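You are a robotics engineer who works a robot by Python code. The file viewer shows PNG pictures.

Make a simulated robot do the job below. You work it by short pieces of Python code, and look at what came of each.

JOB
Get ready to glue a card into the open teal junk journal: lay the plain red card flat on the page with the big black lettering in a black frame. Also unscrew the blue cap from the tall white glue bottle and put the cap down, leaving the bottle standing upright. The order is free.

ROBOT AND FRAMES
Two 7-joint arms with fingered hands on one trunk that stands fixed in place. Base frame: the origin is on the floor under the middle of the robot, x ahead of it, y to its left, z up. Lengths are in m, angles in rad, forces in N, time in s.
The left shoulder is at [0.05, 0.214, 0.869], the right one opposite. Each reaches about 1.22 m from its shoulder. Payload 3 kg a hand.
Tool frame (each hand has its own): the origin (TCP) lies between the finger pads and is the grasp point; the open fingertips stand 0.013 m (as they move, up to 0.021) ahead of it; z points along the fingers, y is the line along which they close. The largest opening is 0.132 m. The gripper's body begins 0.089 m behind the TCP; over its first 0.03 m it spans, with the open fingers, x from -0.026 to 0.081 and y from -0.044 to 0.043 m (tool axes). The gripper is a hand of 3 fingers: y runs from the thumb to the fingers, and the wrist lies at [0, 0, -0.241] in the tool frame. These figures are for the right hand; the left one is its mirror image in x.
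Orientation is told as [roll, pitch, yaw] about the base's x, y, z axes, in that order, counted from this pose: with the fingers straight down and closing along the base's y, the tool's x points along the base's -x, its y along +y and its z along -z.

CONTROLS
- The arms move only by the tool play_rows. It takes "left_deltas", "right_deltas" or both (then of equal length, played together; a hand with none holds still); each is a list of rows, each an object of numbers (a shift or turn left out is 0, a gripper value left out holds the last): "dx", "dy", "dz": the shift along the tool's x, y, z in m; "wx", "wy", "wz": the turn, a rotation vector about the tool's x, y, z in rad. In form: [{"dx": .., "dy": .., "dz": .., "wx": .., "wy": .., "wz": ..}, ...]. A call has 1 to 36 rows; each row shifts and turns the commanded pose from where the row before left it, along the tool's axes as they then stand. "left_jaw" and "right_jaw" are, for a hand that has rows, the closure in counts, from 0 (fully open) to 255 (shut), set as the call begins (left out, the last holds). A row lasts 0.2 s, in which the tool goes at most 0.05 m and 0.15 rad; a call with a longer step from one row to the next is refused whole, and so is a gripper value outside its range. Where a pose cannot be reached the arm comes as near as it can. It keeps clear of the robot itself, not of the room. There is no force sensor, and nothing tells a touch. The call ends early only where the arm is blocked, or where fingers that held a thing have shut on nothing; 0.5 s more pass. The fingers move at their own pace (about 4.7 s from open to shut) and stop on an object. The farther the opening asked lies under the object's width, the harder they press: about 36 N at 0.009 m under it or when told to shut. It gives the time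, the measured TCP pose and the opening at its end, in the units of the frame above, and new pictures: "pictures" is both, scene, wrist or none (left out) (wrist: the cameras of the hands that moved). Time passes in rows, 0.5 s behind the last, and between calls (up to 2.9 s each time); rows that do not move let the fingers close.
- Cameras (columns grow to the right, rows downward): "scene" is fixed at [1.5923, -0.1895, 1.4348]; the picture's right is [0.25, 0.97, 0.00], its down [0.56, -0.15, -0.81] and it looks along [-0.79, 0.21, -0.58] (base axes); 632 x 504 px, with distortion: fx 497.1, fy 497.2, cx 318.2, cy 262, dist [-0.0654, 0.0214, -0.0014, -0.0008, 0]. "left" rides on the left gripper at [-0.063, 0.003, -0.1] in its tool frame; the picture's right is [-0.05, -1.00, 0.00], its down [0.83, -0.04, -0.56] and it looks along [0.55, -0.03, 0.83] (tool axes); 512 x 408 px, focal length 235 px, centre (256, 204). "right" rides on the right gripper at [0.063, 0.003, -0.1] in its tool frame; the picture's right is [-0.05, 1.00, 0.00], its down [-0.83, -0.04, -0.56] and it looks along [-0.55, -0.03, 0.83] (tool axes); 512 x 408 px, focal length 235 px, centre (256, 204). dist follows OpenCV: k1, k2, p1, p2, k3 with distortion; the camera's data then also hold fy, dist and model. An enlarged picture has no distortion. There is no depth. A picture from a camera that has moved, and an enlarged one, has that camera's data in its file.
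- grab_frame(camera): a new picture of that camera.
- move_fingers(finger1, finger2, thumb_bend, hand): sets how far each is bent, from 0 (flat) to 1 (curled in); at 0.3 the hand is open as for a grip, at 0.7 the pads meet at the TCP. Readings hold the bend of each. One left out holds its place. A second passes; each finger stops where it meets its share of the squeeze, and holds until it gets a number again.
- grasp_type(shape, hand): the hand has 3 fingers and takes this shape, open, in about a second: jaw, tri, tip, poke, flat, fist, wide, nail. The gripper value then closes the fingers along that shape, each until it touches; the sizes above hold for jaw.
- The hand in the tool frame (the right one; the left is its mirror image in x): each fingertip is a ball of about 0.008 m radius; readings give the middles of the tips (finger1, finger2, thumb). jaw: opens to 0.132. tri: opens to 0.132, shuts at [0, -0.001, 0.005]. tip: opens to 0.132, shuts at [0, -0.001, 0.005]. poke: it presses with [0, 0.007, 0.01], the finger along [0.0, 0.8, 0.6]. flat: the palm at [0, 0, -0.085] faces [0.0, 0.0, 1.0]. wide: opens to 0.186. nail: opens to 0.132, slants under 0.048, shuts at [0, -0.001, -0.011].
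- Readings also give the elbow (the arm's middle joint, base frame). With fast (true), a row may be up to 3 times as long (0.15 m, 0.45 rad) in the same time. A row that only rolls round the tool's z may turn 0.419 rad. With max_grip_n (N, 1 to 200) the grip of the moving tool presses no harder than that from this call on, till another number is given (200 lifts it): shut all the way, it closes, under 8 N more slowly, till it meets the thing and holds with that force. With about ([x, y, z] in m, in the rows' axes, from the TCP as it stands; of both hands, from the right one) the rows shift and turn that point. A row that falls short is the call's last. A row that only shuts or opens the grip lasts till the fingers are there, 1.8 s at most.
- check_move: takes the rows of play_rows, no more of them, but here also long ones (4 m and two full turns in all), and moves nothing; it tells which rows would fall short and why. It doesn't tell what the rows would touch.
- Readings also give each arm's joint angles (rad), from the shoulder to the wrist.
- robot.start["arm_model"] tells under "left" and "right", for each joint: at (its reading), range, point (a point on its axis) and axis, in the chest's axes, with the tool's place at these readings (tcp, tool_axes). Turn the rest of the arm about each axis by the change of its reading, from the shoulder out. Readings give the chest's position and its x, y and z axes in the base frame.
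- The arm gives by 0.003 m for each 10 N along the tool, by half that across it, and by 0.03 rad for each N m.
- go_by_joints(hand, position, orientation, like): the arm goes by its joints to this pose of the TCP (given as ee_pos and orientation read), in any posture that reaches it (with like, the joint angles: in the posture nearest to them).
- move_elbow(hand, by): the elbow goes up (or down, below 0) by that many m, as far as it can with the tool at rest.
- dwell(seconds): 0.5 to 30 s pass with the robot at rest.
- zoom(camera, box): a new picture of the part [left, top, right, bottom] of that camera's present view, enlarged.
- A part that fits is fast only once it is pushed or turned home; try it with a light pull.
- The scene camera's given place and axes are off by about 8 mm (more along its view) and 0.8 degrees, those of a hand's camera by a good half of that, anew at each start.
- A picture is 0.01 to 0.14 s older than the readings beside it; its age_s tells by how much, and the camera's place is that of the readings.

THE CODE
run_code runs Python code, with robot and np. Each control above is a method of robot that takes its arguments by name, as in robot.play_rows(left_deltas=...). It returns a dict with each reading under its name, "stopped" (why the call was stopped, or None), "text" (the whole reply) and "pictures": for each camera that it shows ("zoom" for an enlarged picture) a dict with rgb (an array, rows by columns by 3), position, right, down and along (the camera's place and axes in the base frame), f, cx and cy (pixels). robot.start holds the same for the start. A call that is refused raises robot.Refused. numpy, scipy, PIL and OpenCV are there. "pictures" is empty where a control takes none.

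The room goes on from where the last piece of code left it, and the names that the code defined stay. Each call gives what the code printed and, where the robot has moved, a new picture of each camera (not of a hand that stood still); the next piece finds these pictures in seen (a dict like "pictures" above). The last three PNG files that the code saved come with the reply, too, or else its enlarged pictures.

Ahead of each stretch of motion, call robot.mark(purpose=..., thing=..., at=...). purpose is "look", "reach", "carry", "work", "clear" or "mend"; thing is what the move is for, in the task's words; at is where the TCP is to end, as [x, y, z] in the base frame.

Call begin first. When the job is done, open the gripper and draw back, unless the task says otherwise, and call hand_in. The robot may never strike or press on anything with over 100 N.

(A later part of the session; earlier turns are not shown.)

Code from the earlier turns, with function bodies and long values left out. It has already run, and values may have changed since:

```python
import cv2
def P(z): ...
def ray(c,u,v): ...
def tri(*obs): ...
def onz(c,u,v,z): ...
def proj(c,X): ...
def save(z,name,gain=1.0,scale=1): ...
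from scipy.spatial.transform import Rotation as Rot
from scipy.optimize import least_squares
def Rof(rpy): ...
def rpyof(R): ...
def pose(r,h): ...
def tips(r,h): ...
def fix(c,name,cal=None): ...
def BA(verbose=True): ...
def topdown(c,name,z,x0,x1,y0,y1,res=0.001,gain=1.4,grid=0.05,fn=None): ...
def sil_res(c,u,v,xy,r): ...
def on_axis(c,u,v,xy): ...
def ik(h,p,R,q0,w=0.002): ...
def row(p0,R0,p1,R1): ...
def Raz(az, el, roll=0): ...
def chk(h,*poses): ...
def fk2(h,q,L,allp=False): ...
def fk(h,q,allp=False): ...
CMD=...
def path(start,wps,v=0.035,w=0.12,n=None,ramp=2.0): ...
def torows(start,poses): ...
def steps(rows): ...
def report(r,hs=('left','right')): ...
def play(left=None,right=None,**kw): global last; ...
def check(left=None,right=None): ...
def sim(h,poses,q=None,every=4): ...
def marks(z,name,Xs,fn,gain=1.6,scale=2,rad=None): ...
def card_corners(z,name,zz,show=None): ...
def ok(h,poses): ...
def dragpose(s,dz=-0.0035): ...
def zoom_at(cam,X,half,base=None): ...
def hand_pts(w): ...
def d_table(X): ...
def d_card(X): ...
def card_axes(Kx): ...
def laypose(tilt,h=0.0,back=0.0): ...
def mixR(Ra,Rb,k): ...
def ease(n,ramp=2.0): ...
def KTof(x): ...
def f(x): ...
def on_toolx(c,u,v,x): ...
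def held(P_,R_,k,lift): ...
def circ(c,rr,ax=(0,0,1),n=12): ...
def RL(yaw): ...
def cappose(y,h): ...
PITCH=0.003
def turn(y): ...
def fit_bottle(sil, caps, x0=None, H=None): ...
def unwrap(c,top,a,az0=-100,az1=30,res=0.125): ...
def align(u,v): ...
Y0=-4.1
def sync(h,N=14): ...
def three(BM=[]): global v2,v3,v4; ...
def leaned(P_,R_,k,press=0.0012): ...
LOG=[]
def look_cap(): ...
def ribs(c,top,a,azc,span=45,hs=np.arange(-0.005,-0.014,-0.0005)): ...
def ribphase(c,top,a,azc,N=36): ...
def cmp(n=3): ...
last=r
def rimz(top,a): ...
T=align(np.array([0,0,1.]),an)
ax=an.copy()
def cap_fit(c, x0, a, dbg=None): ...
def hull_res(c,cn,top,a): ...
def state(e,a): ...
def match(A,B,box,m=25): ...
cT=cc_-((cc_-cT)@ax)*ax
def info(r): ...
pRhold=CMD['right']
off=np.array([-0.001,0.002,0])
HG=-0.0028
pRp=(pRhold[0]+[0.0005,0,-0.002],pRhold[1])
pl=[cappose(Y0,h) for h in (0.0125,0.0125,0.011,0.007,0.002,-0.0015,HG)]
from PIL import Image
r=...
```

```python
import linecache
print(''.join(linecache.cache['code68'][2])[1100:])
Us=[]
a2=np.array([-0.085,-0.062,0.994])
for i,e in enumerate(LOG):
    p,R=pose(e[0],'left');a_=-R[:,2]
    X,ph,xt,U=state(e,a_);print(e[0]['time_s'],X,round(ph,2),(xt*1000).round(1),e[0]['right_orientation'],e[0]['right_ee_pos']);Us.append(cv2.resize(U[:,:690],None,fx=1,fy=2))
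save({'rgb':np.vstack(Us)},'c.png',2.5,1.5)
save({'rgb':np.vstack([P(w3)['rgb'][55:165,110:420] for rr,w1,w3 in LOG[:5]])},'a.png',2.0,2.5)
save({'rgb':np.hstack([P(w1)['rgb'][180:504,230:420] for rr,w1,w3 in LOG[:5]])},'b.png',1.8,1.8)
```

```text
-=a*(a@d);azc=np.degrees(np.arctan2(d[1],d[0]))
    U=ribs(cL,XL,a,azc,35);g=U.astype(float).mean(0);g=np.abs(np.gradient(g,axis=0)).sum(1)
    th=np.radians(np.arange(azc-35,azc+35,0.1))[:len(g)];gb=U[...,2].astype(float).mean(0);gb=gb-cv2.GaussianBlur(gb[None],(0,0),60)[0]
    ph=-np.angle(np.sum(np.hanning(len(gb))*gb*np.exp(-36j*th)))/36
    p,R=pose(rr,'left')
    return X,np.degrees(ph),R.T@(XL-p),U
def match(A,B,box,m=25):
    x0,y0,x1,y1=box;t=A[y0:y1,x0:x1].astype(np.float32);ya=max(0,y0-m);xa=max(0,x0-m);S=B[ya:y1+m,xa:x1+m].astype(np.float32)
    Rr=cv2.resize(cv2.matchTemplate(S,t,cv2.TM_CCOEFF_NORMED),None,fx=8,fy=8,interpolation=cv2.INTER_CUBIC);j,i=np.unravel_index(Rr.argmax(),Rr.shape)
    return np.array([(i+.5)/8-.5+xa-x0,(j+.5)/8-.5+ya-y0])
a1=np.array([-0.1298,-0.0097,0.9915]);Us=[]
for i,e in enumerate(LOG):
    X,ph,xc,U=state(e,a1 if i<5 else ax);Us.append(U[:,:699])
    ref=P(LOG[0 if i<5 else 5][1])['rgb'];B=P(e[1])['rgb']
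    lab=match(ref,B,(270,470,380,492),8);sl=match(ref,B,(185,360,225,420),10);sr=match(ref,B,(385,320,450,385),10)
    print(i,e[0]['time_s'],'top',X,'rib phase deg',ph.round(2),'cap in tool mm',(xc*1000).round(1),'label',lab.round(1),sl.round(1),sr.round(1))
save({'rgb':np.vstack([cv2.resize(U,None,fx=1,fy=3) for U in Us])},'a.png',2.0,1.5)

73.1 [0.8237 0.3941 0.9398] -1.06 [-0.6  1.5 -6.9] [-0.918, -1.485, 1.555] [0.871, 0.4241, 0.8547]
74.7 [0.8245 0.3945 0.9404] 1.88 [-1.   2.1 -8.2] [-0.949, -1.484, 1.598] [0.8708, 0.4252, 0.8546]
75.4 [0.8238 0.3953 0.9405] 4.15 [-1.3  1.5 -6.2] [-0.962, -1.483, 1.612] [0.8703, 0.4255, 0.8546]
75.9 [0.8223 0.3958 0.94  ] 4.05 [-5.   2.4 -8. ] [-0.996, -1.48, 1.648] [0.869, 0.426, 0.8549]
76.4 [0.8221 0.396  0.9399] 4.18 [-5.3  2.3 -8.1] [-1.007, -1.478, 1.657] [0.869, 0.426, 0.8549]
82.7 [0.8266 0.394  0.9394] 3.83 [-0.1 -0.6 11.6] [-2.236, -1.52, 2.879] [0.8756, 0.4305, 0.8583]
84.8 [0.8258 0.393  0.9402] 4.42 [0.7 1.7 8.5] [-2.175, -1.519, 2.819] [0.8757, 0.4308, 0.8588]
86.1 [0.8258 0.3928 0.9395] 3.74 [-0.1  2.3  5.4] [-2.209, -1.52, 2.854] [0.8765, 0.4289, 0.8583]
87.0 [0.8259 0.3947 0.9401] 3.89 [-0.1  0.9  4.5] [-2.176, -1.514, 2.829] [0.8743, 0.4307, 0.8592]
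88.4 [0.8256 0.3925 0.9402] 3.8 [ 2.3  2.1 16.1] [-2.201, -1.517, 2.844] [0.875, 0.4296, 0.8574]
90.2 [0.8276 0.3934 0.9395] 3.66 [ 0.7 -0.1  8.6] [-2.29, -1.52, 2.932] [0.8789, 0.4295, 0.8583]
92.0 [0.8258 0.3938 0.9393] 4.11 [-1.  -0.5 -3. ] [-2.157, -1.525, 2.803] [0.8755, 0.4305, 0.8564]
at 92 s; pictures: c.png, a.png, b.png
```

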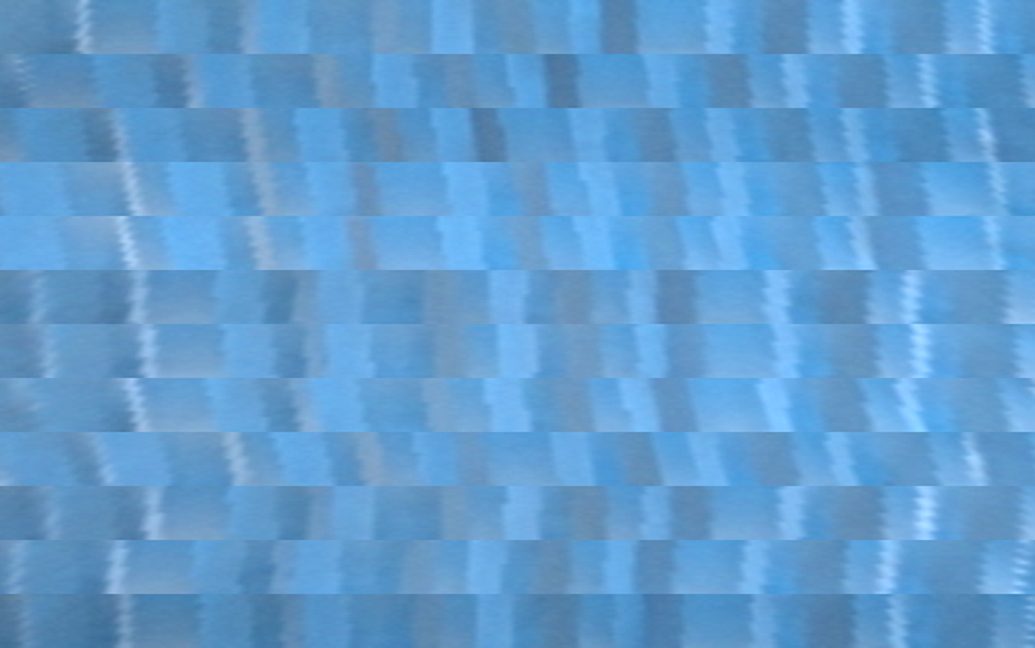

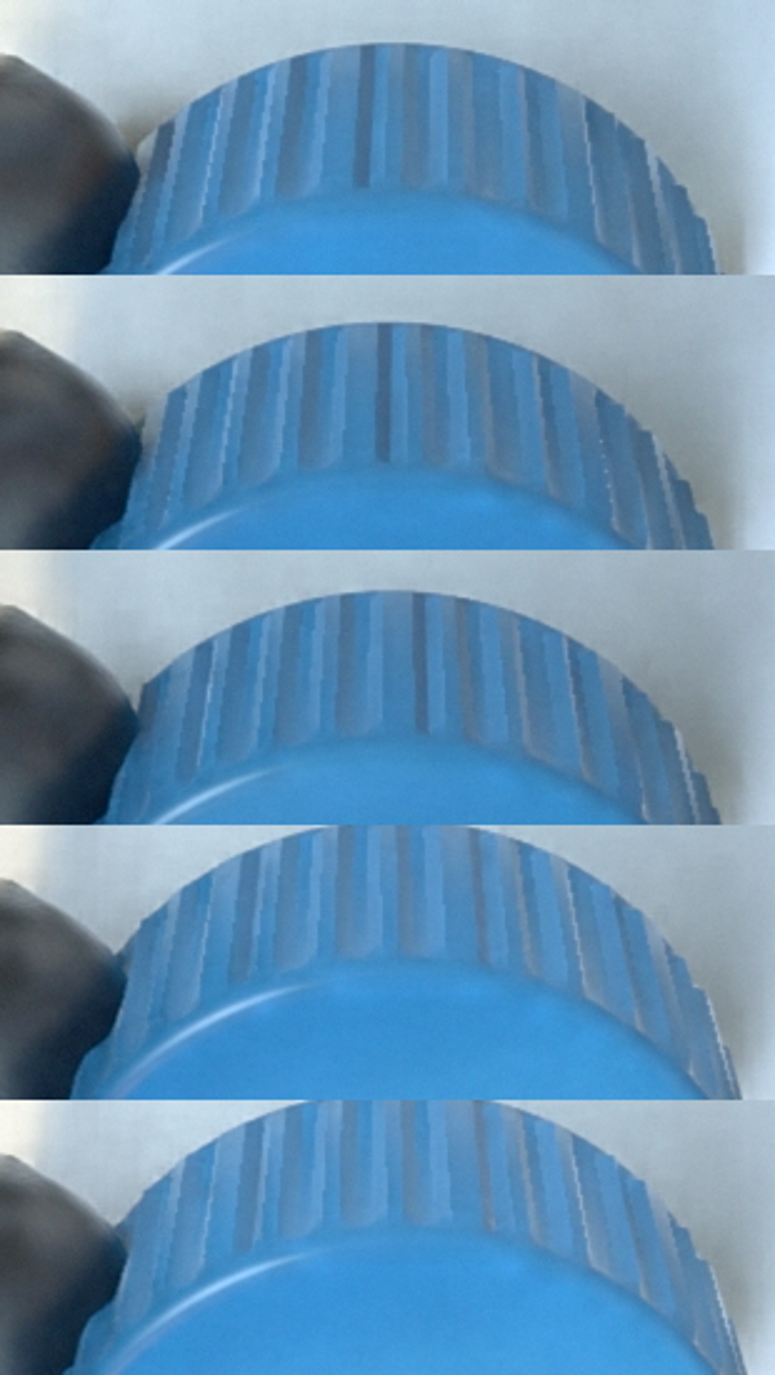

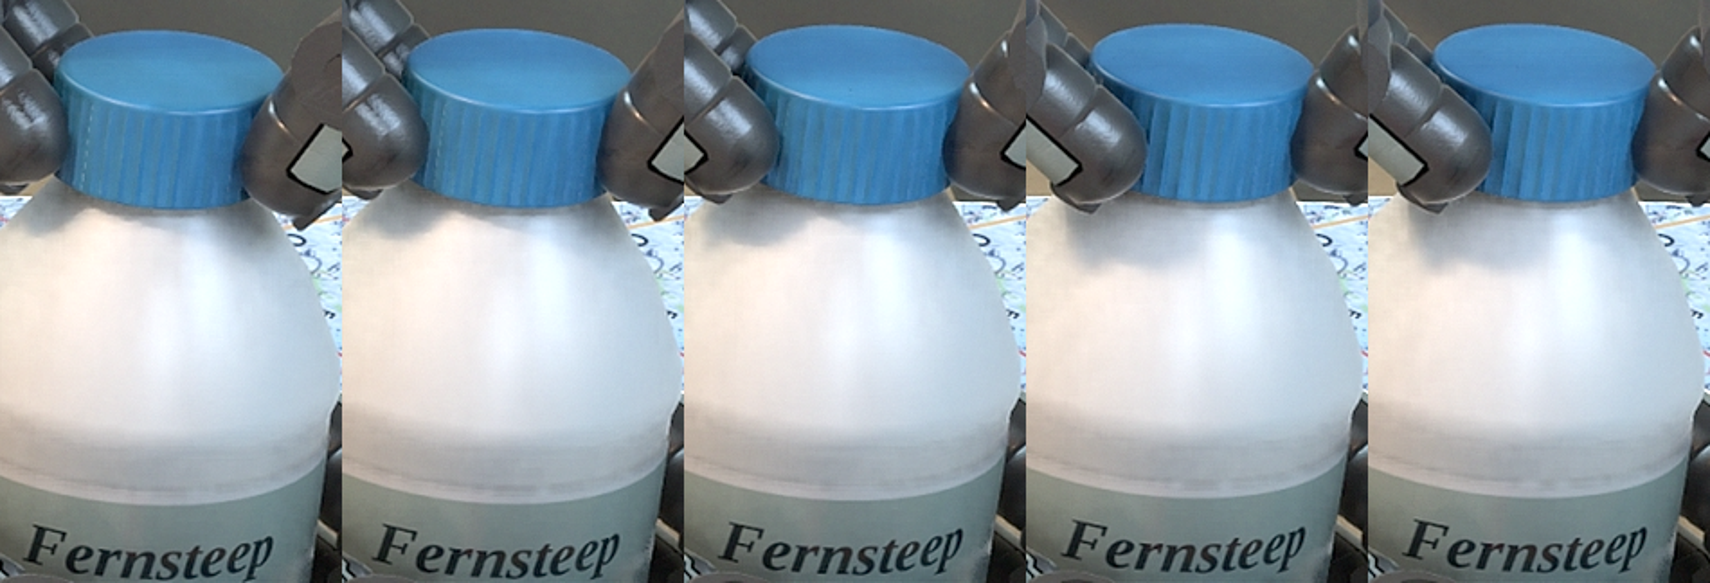

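```python
cT=cT+RL(Y0)@np.array([-0.0015,-0.002,0])
robot.mark(purpose='mend',thing='blue cap',at=[float(x) for x in cappose(Y0,HG)[0]])
r=play(left=[cappose(Y0,HG)],left_jaw=186,max_grip_n=200)
r=robot.move_fingers(finger1=0.69,finger2=0.69,thumb_bend=0.69,hand='left');last=r;report(r);info(r)
def capfromtips(r):
    t=np.array(r['left_fingertips'])[:,:2]
    s=least_squares(lambda x:np.linalg.norm(t-x[:2],axis=1)-x[2]-np.array([0,0,0.0005]),[0,0,0.023]);return (s.x*1000).round(1)
print('cap from tips',capfromtips(r))
look_cap();print(state(LOG[-1],ax)[:3])
```

```text
t 92.7 stopped None
left pos [0.8276 0.3965 0.936 ] err mm [ 0.1 -0.4 -1. ] rot err [ 0.002 -0.002 -0.   ] w 0.0351 bend [0.6, 0.6, 0.6]
  tips [[-0.0121, 0.0251, 0.0046], [0.0124, 0.0255, 0.0047], [-0.0002, -0.0242, 0.0048]] q [0.103, 0.375, 0.075, 0.077, -0.089, 0.513, -2.779] elbow [0.5404, 0.3134, 1.2412]
t 93.8 stopped None
left pos [0.8286 0.3963 0.9402] err mm [ 1.1 -0.6  3.2] rot err [ 0.002 -0.002 -0.   ] w 0.0273 bend [0.59, 0.59, 0.69]
  tips [[-0.0117, 0.0233, 0.0096], [0.0118, 0.0228, 0.0097], [0.0002, -0.0171, 0.0069]] q [0.105, 0.375, 0.075, 0.072, -0.087, 0.52, -2.78] elbow [0.5396, 0.3169, 1.2404]
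right pos [0.8758 0.429  0.8584] err mm [ 0.1 -0.8  1.4] rot err [-0.004  0.004 -0.   ] w 0.0143 bend [0.73, 0.74, 0.66]
  tips [[0.0119, 0.0019, 0.0012], [-0.0121, 0.0021, 0.0001], [-0.0002, -0.0089, -0.0008]] q [-0.281, 0.576, -0.264, 0.082, 0.316, -0.175, -1.976] elbow [0.4899, 0.091, 0.9466]
TCP over cap 0.0002 axial N 10.0 err tool [ 1.2 -1.1 -3. ] twist Nm 0.01 tilt [ 0.002 -0.     0.   ]
cap from tips [-0.3  5.  21.6]
(array([0.8247, 0.3924, 0.9395]), np.float64(4.3429556343745235), array([ 0.0001,  0.0055, -0.0016]))
at 94 s; pictures: scene, right, left, b.png, c.png
```

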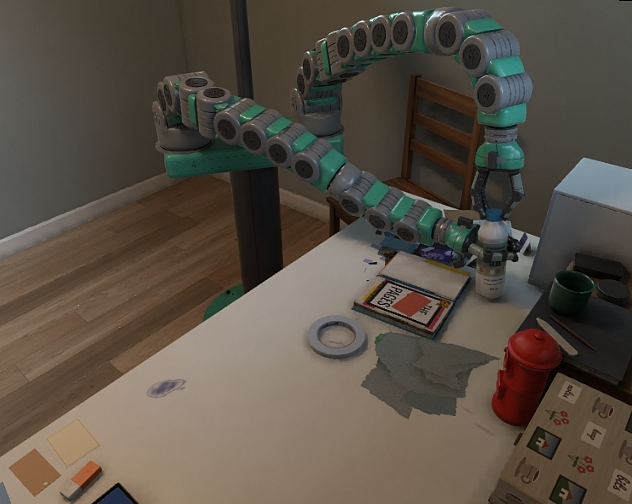

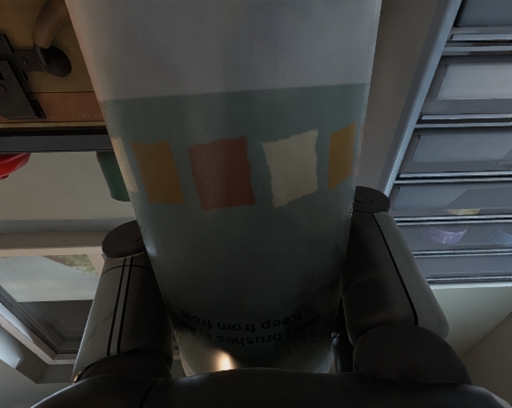

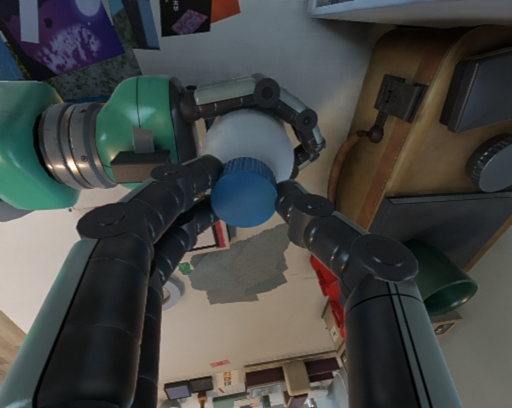

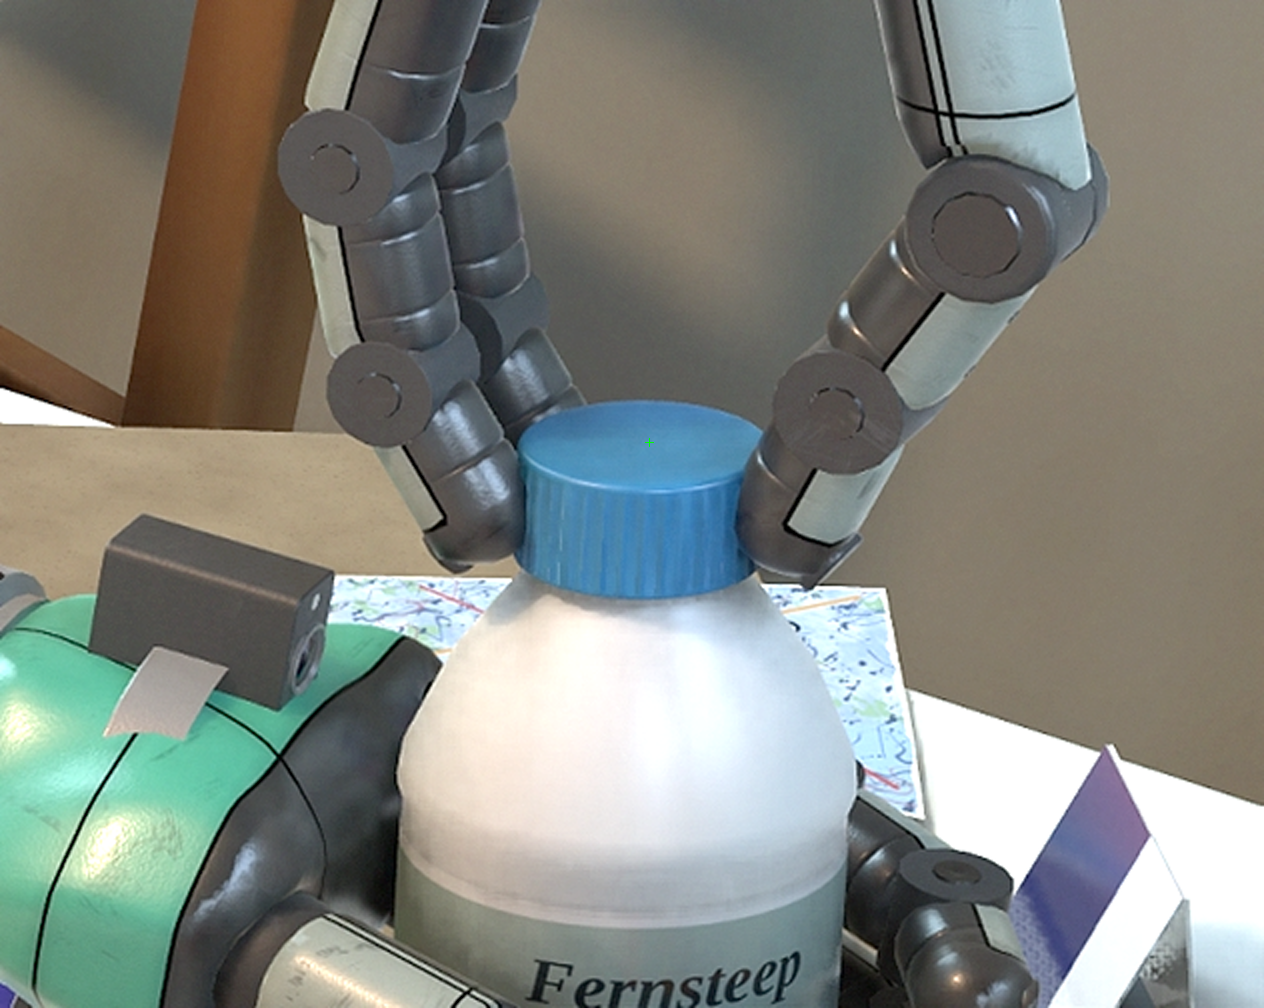

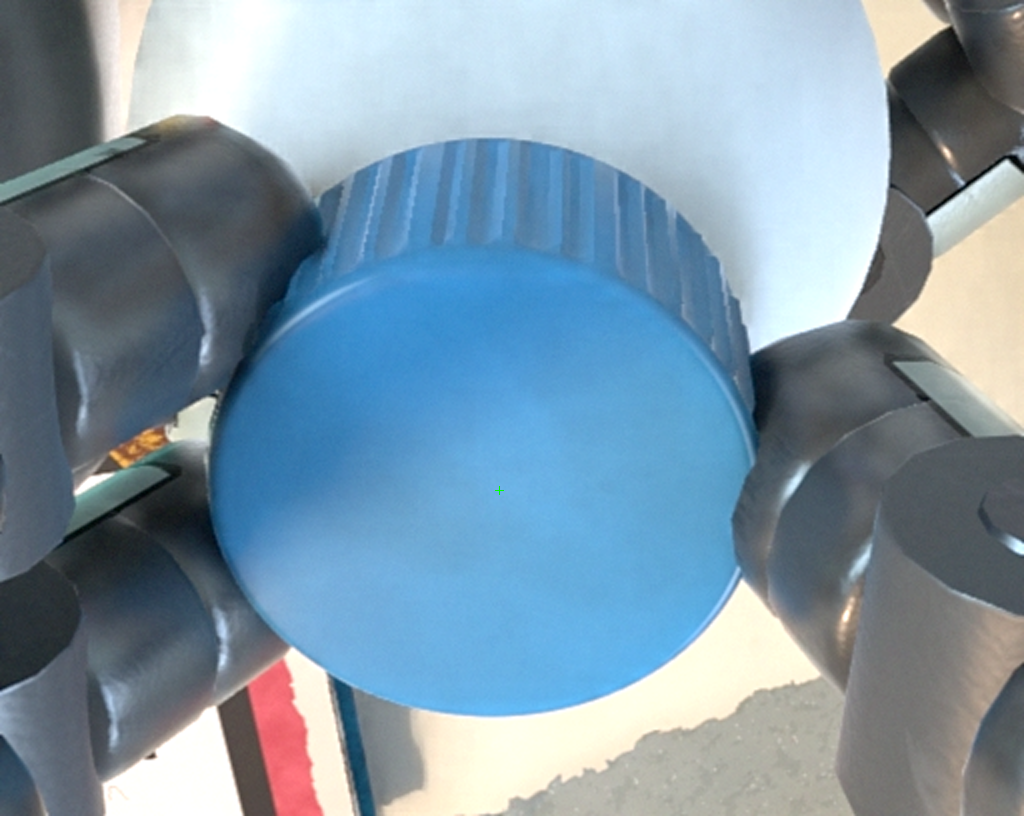

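```python
off=np.array([-0.0003,0.005,0]);pc,Rc=CMD['left'];HG=0.0002
c_=pc+Rc@off;cT=c_-((c_-cT)@ax)*ax;print(cT)
ty=RL(Y0)[:,1].copy()
def tw(y,push,h=None):
    p,R=cappose(y,HG if h is None else h);return (p+push*ty,R)
robot.mark(purpose='work',thing='blue cap',at=[float(x) for x in cappose(1.55,HG)[0]])
Y=Y0+0.29
r=play(left=[tw(Y0+0.01,0.005),tw(Y0+0.13,0.0075),tw(Y,0.0075)]);report(r,['right']);info(r)
print('cap from tips',capfromtips(r))
look_cap();print(state(LOG[-1],ax)[:3])
def labshift(i=-2,j=-1):
    ref=P(LOG[i][1])['rgb'];B=P(LOG[j][1])['rgb']
    print('label',match(ref,B,(270,470,380,492),8).round(1),'sil',match(ref,B,(185,360,225,420),20).round(1),match(ref,B,(385,320,450,385),20).round(1))
labshift();cmp(2)
```

```text
[0.8229 0.3941 0.939 ]
t 94.8 stopped None
left pos [0.8199 0.3939 0.9388] err mm [-0.2  0.4  0.1] rot err [-0.001 -0.004 -0.007] w 0.0265 bend [0.63, 0.61, 0.64]
  tips [[-0.0118, 0.0177, 0.009], [0.0123, 0.02, 0.0098], [-0.0004, -0.0219, 0.0062]] q [0.07, 0.363, 0.098, 0.093, -0.11, 0.504, -2.501] elbow [0.5336, 0.3128, 1.2518]
t 94.8 stopped None
right pos [0.8744 0.4306 0.8586] err mm [-1.3  0.8  1.6] rot err [-0.004 -0.001  0.01 ] w 0.0143 bend [0.73, 0.74, 0.66]
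  tips [[0.0119, 0.0019, 0.0012], [-0.0121, 0.0021, 0.0001], [-0.0002, -0.0089, -0.0008]] q [-0.264, 0.579, -0.272, 0.079, 0.295, -0.173, -1.969] elbow [0.4903, 0.0869, 0.9459]
TCP over cap 0.0003 axial N 0.0 err tool [-0.4 -0.2 -0.1] twist Nm 0.22 tilt [0.001 0.005 0.007]
cap from tips [ 2.   0.5 22. ]
(array([0.8237, 0.3913, 0.9399]), np.float64(4.722479108123678), array([ 0.0036, -0.0002, -0.002 ]))
label [-0.2 -3.3] sil [-3.4 -1.7] [-0.1  0.1]
at 95 s; pictures: scene, left, c.png, a.png, b.png
```

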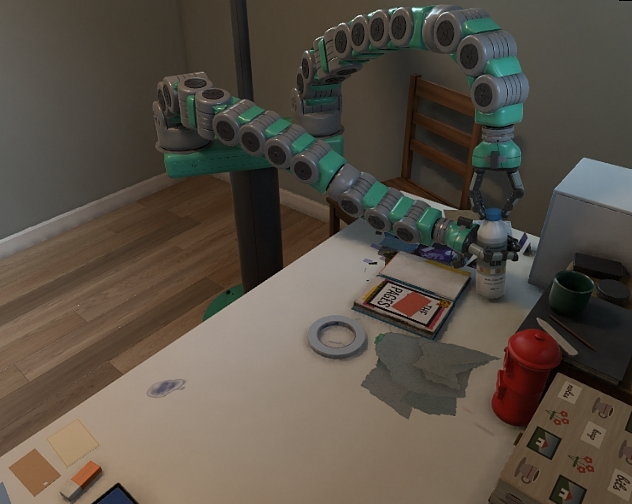

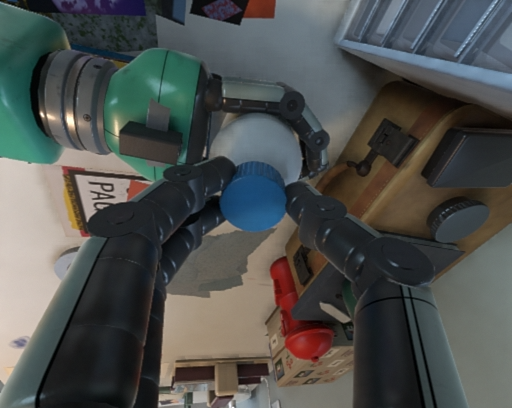

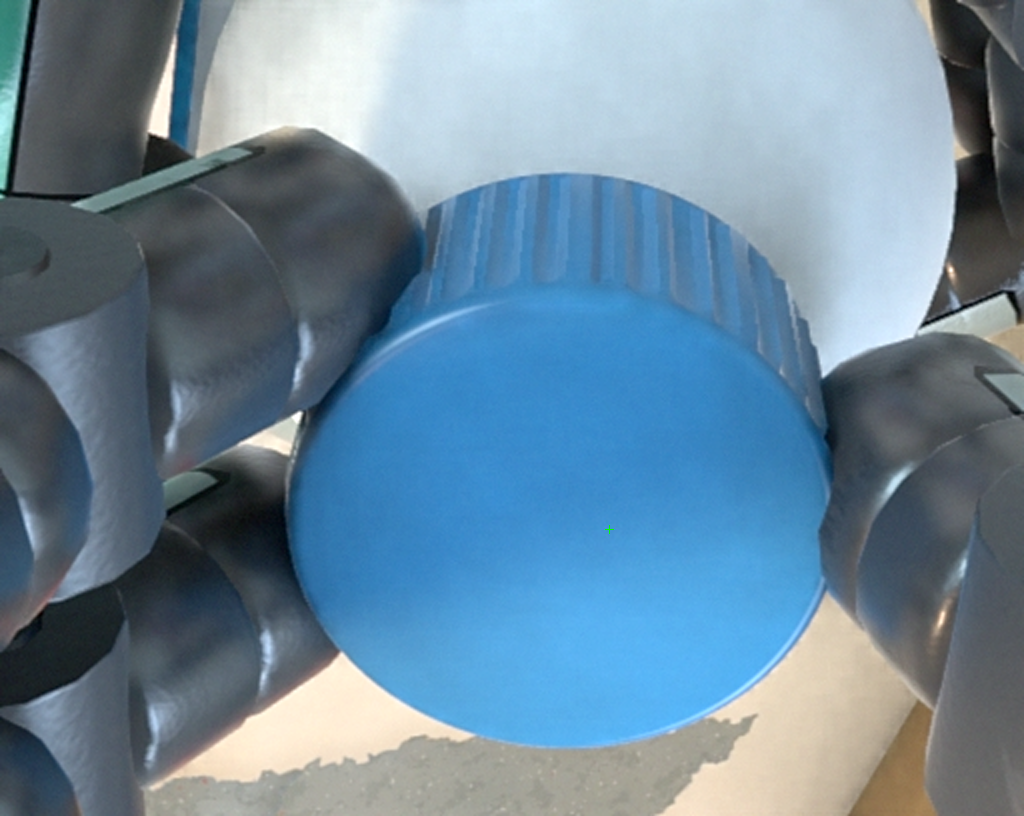

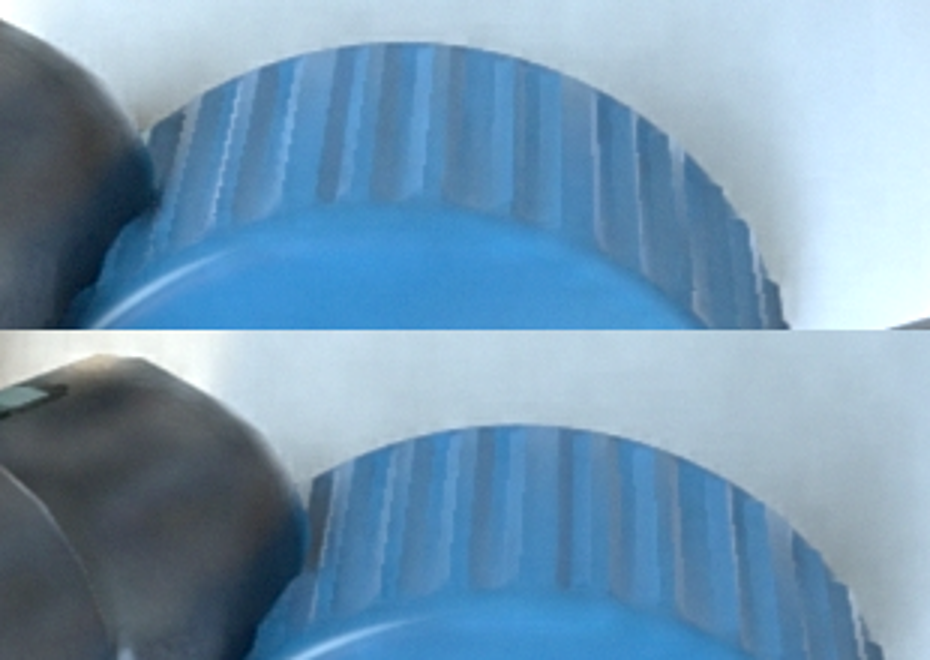

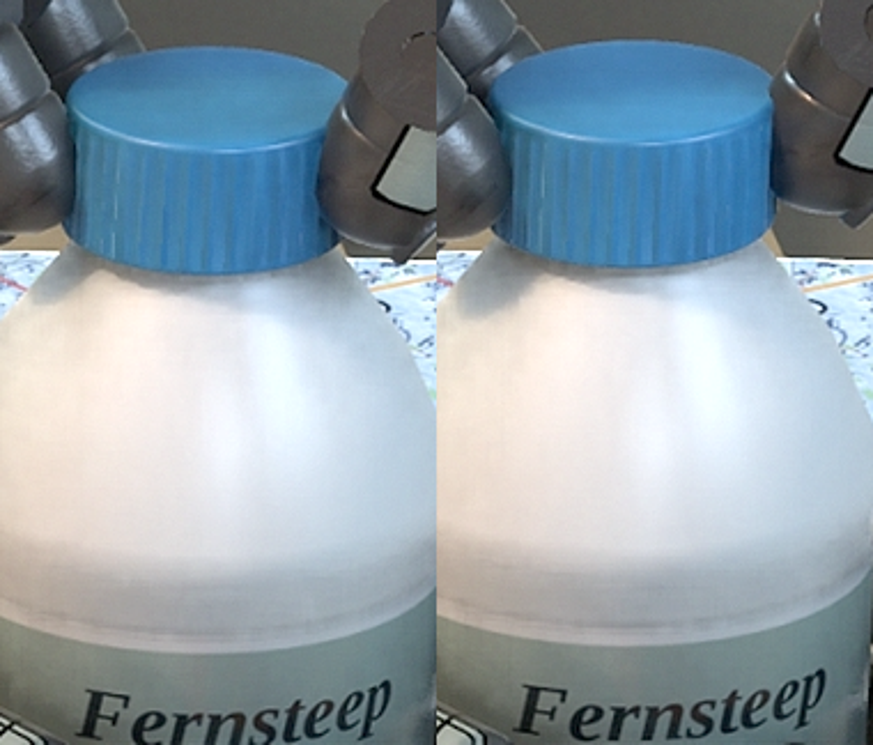

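```python
pc,Rc=CMD['left'];c_=pc+Rc@np.array([0.0017,0.0005,0]);cT=c_-((c_-cT)@ax)*ax;off=np.array([-0.0003,0.0005,0]);print(cT)
Y+=0.09
r=play(left=[cappose(Y,HG)]);report(r,['right']);info(r)
print('cap from tips',capfromtips(r))
look_cap();print(state(LOG[-1],ax)[:3]);labshift();cmp(3)
```

```text
[0.8211 0.3921 0.9386]
t 95.5 stopped None
left pos [0.8221 0.3921 0.9392] err mm [ 0.5 -0.2  0.3] rot err [-0.003  0.007 -0.013] w 0.0253 bend [0.61, 0.59, 0.65]
  tips [[-0.0119, 0.0201, 0.0101], [0.0121, 0.0233, 0.0093], [0.0006, -0.0179, 0.0035]] q [0.058, 0.37, 0.105, 0.079, -0.108, 0.517, -2.423] elbow [0.5377, 0.3146, 1.2432]
t 95.5 stopped None
right pos [0.8755 0.429  0.8592] err mm [-0.2 -0.8  2.2] rot err [ 0.003 -0.001  0.015] w 0.0141 bend [0.73, 0.74, 0.66]
  tips [[0.0119, 0.0019, 0.0012], [-0.0117, 0.0014, -0.0014], [-0.0002, -0.0089, -0.0008]] q [-0.25, 0.583, -0.279, 0.075, 0.284, -0.171, -1.962] elbow [0.4917, 0.0839, 0.9443]
TCP over cap 0.0005 axial N 1.0 err tool [ 0.6 -0.1 -0.3] twist Nm 0.44 tilt [-0.008 -0.003  0.013]
cap from tips [ 2.5  4.1 21.5]
(array([0.8237, 0.3879, 0.9396]), np.float64(-4.902077079003148), array([ 0.0029,  0.0026, -0.0016]))
label [-5.2  2.6] sil [-7.4  4.3] [-0.1  0.1]
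at 95 s; pictures: scene, right, left, c.png, a.png, b.png
```

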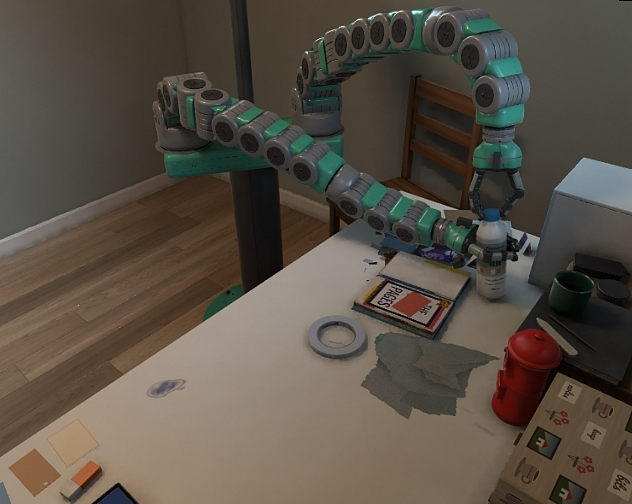

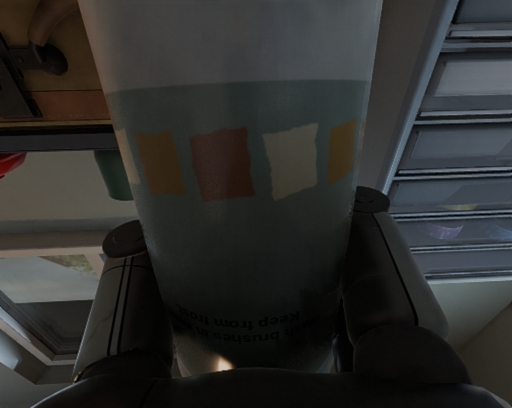

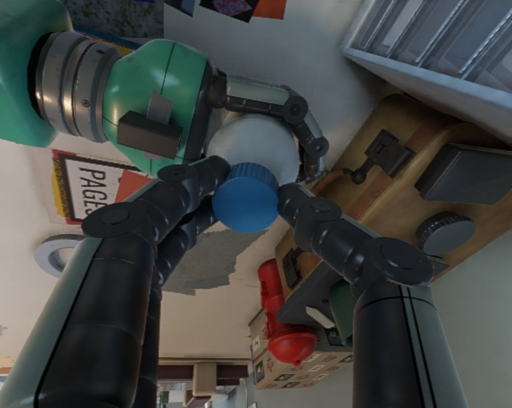

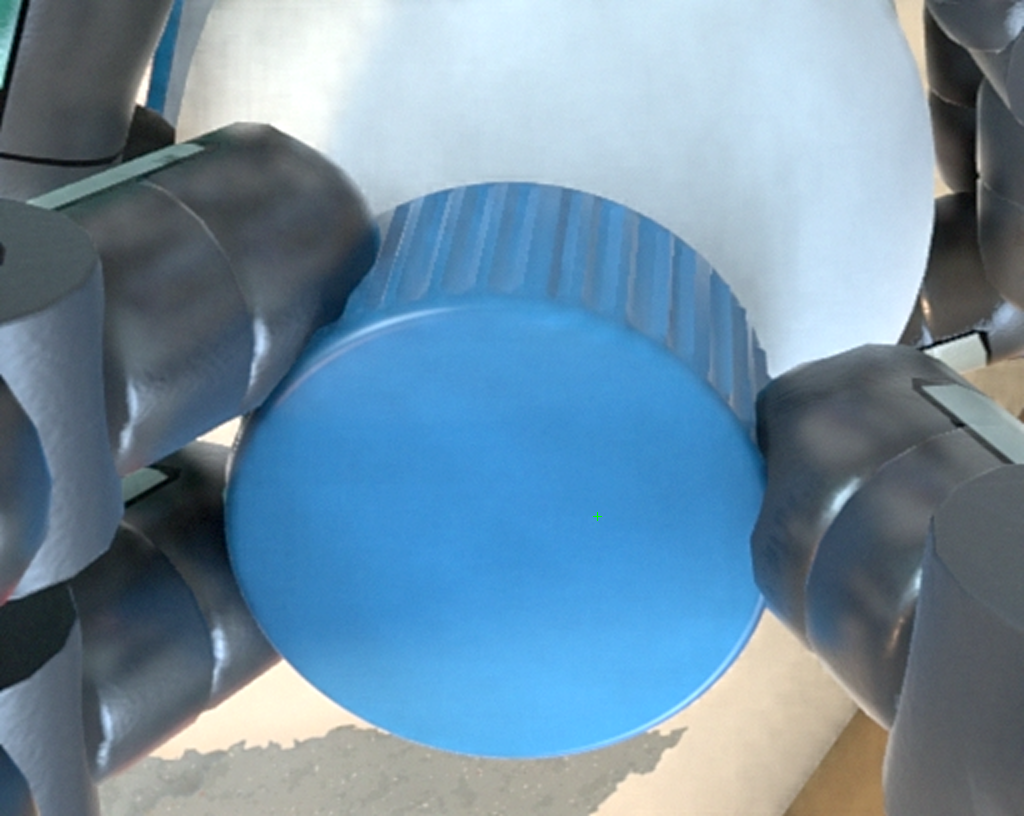

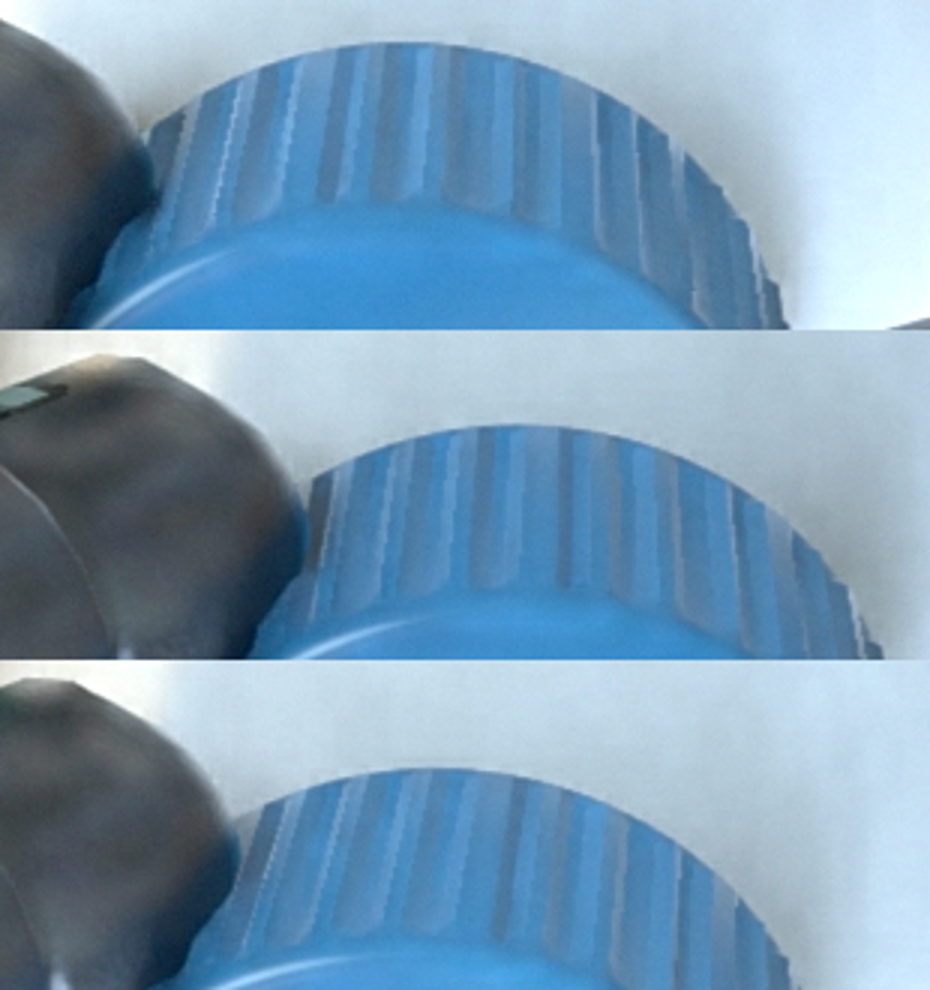

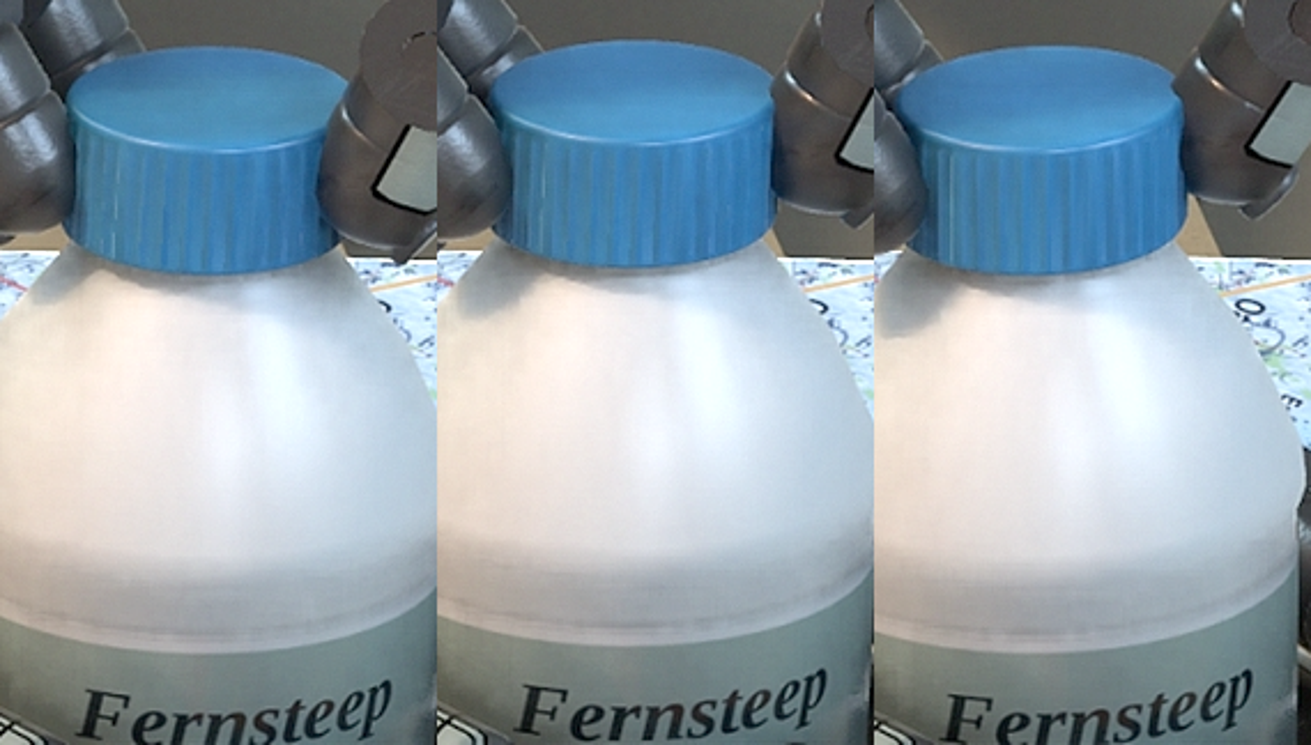

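```python
print(len(LOG),[e[0]['time_s'] for e in LOG])
g=lambda i:P(LOG[i][1])['rgb'][0:320,100:600]
save({'rgb':np.vstack([np.hstack([g(11),g(0)]),np.hstack([g(12),g(13)]),np.hstack([g(14),g(10)])])},'a.png',2.2,1.6)
save({'rgb':np.vstack([np.hstack([g(6),g(7)]),np.hstack([g(8),g(9)]),np.hstack([g(2),g(4)])])},'b.png',2.2,1.6)
v=robot.zoom(camera='scene',box=[430,130,570,310]);save(P(v),'c.png',2.0,2.2)
```

```text
15 [73.1, 74.7, 75.4, 75.9, 76.4, 82.7, 84.8, 86.1, 87.0, 88.4, 90.2, 92.0, 93.8, 94.8, 95.5]
at 95 s; pictures: a.png, b.png, c.png
```

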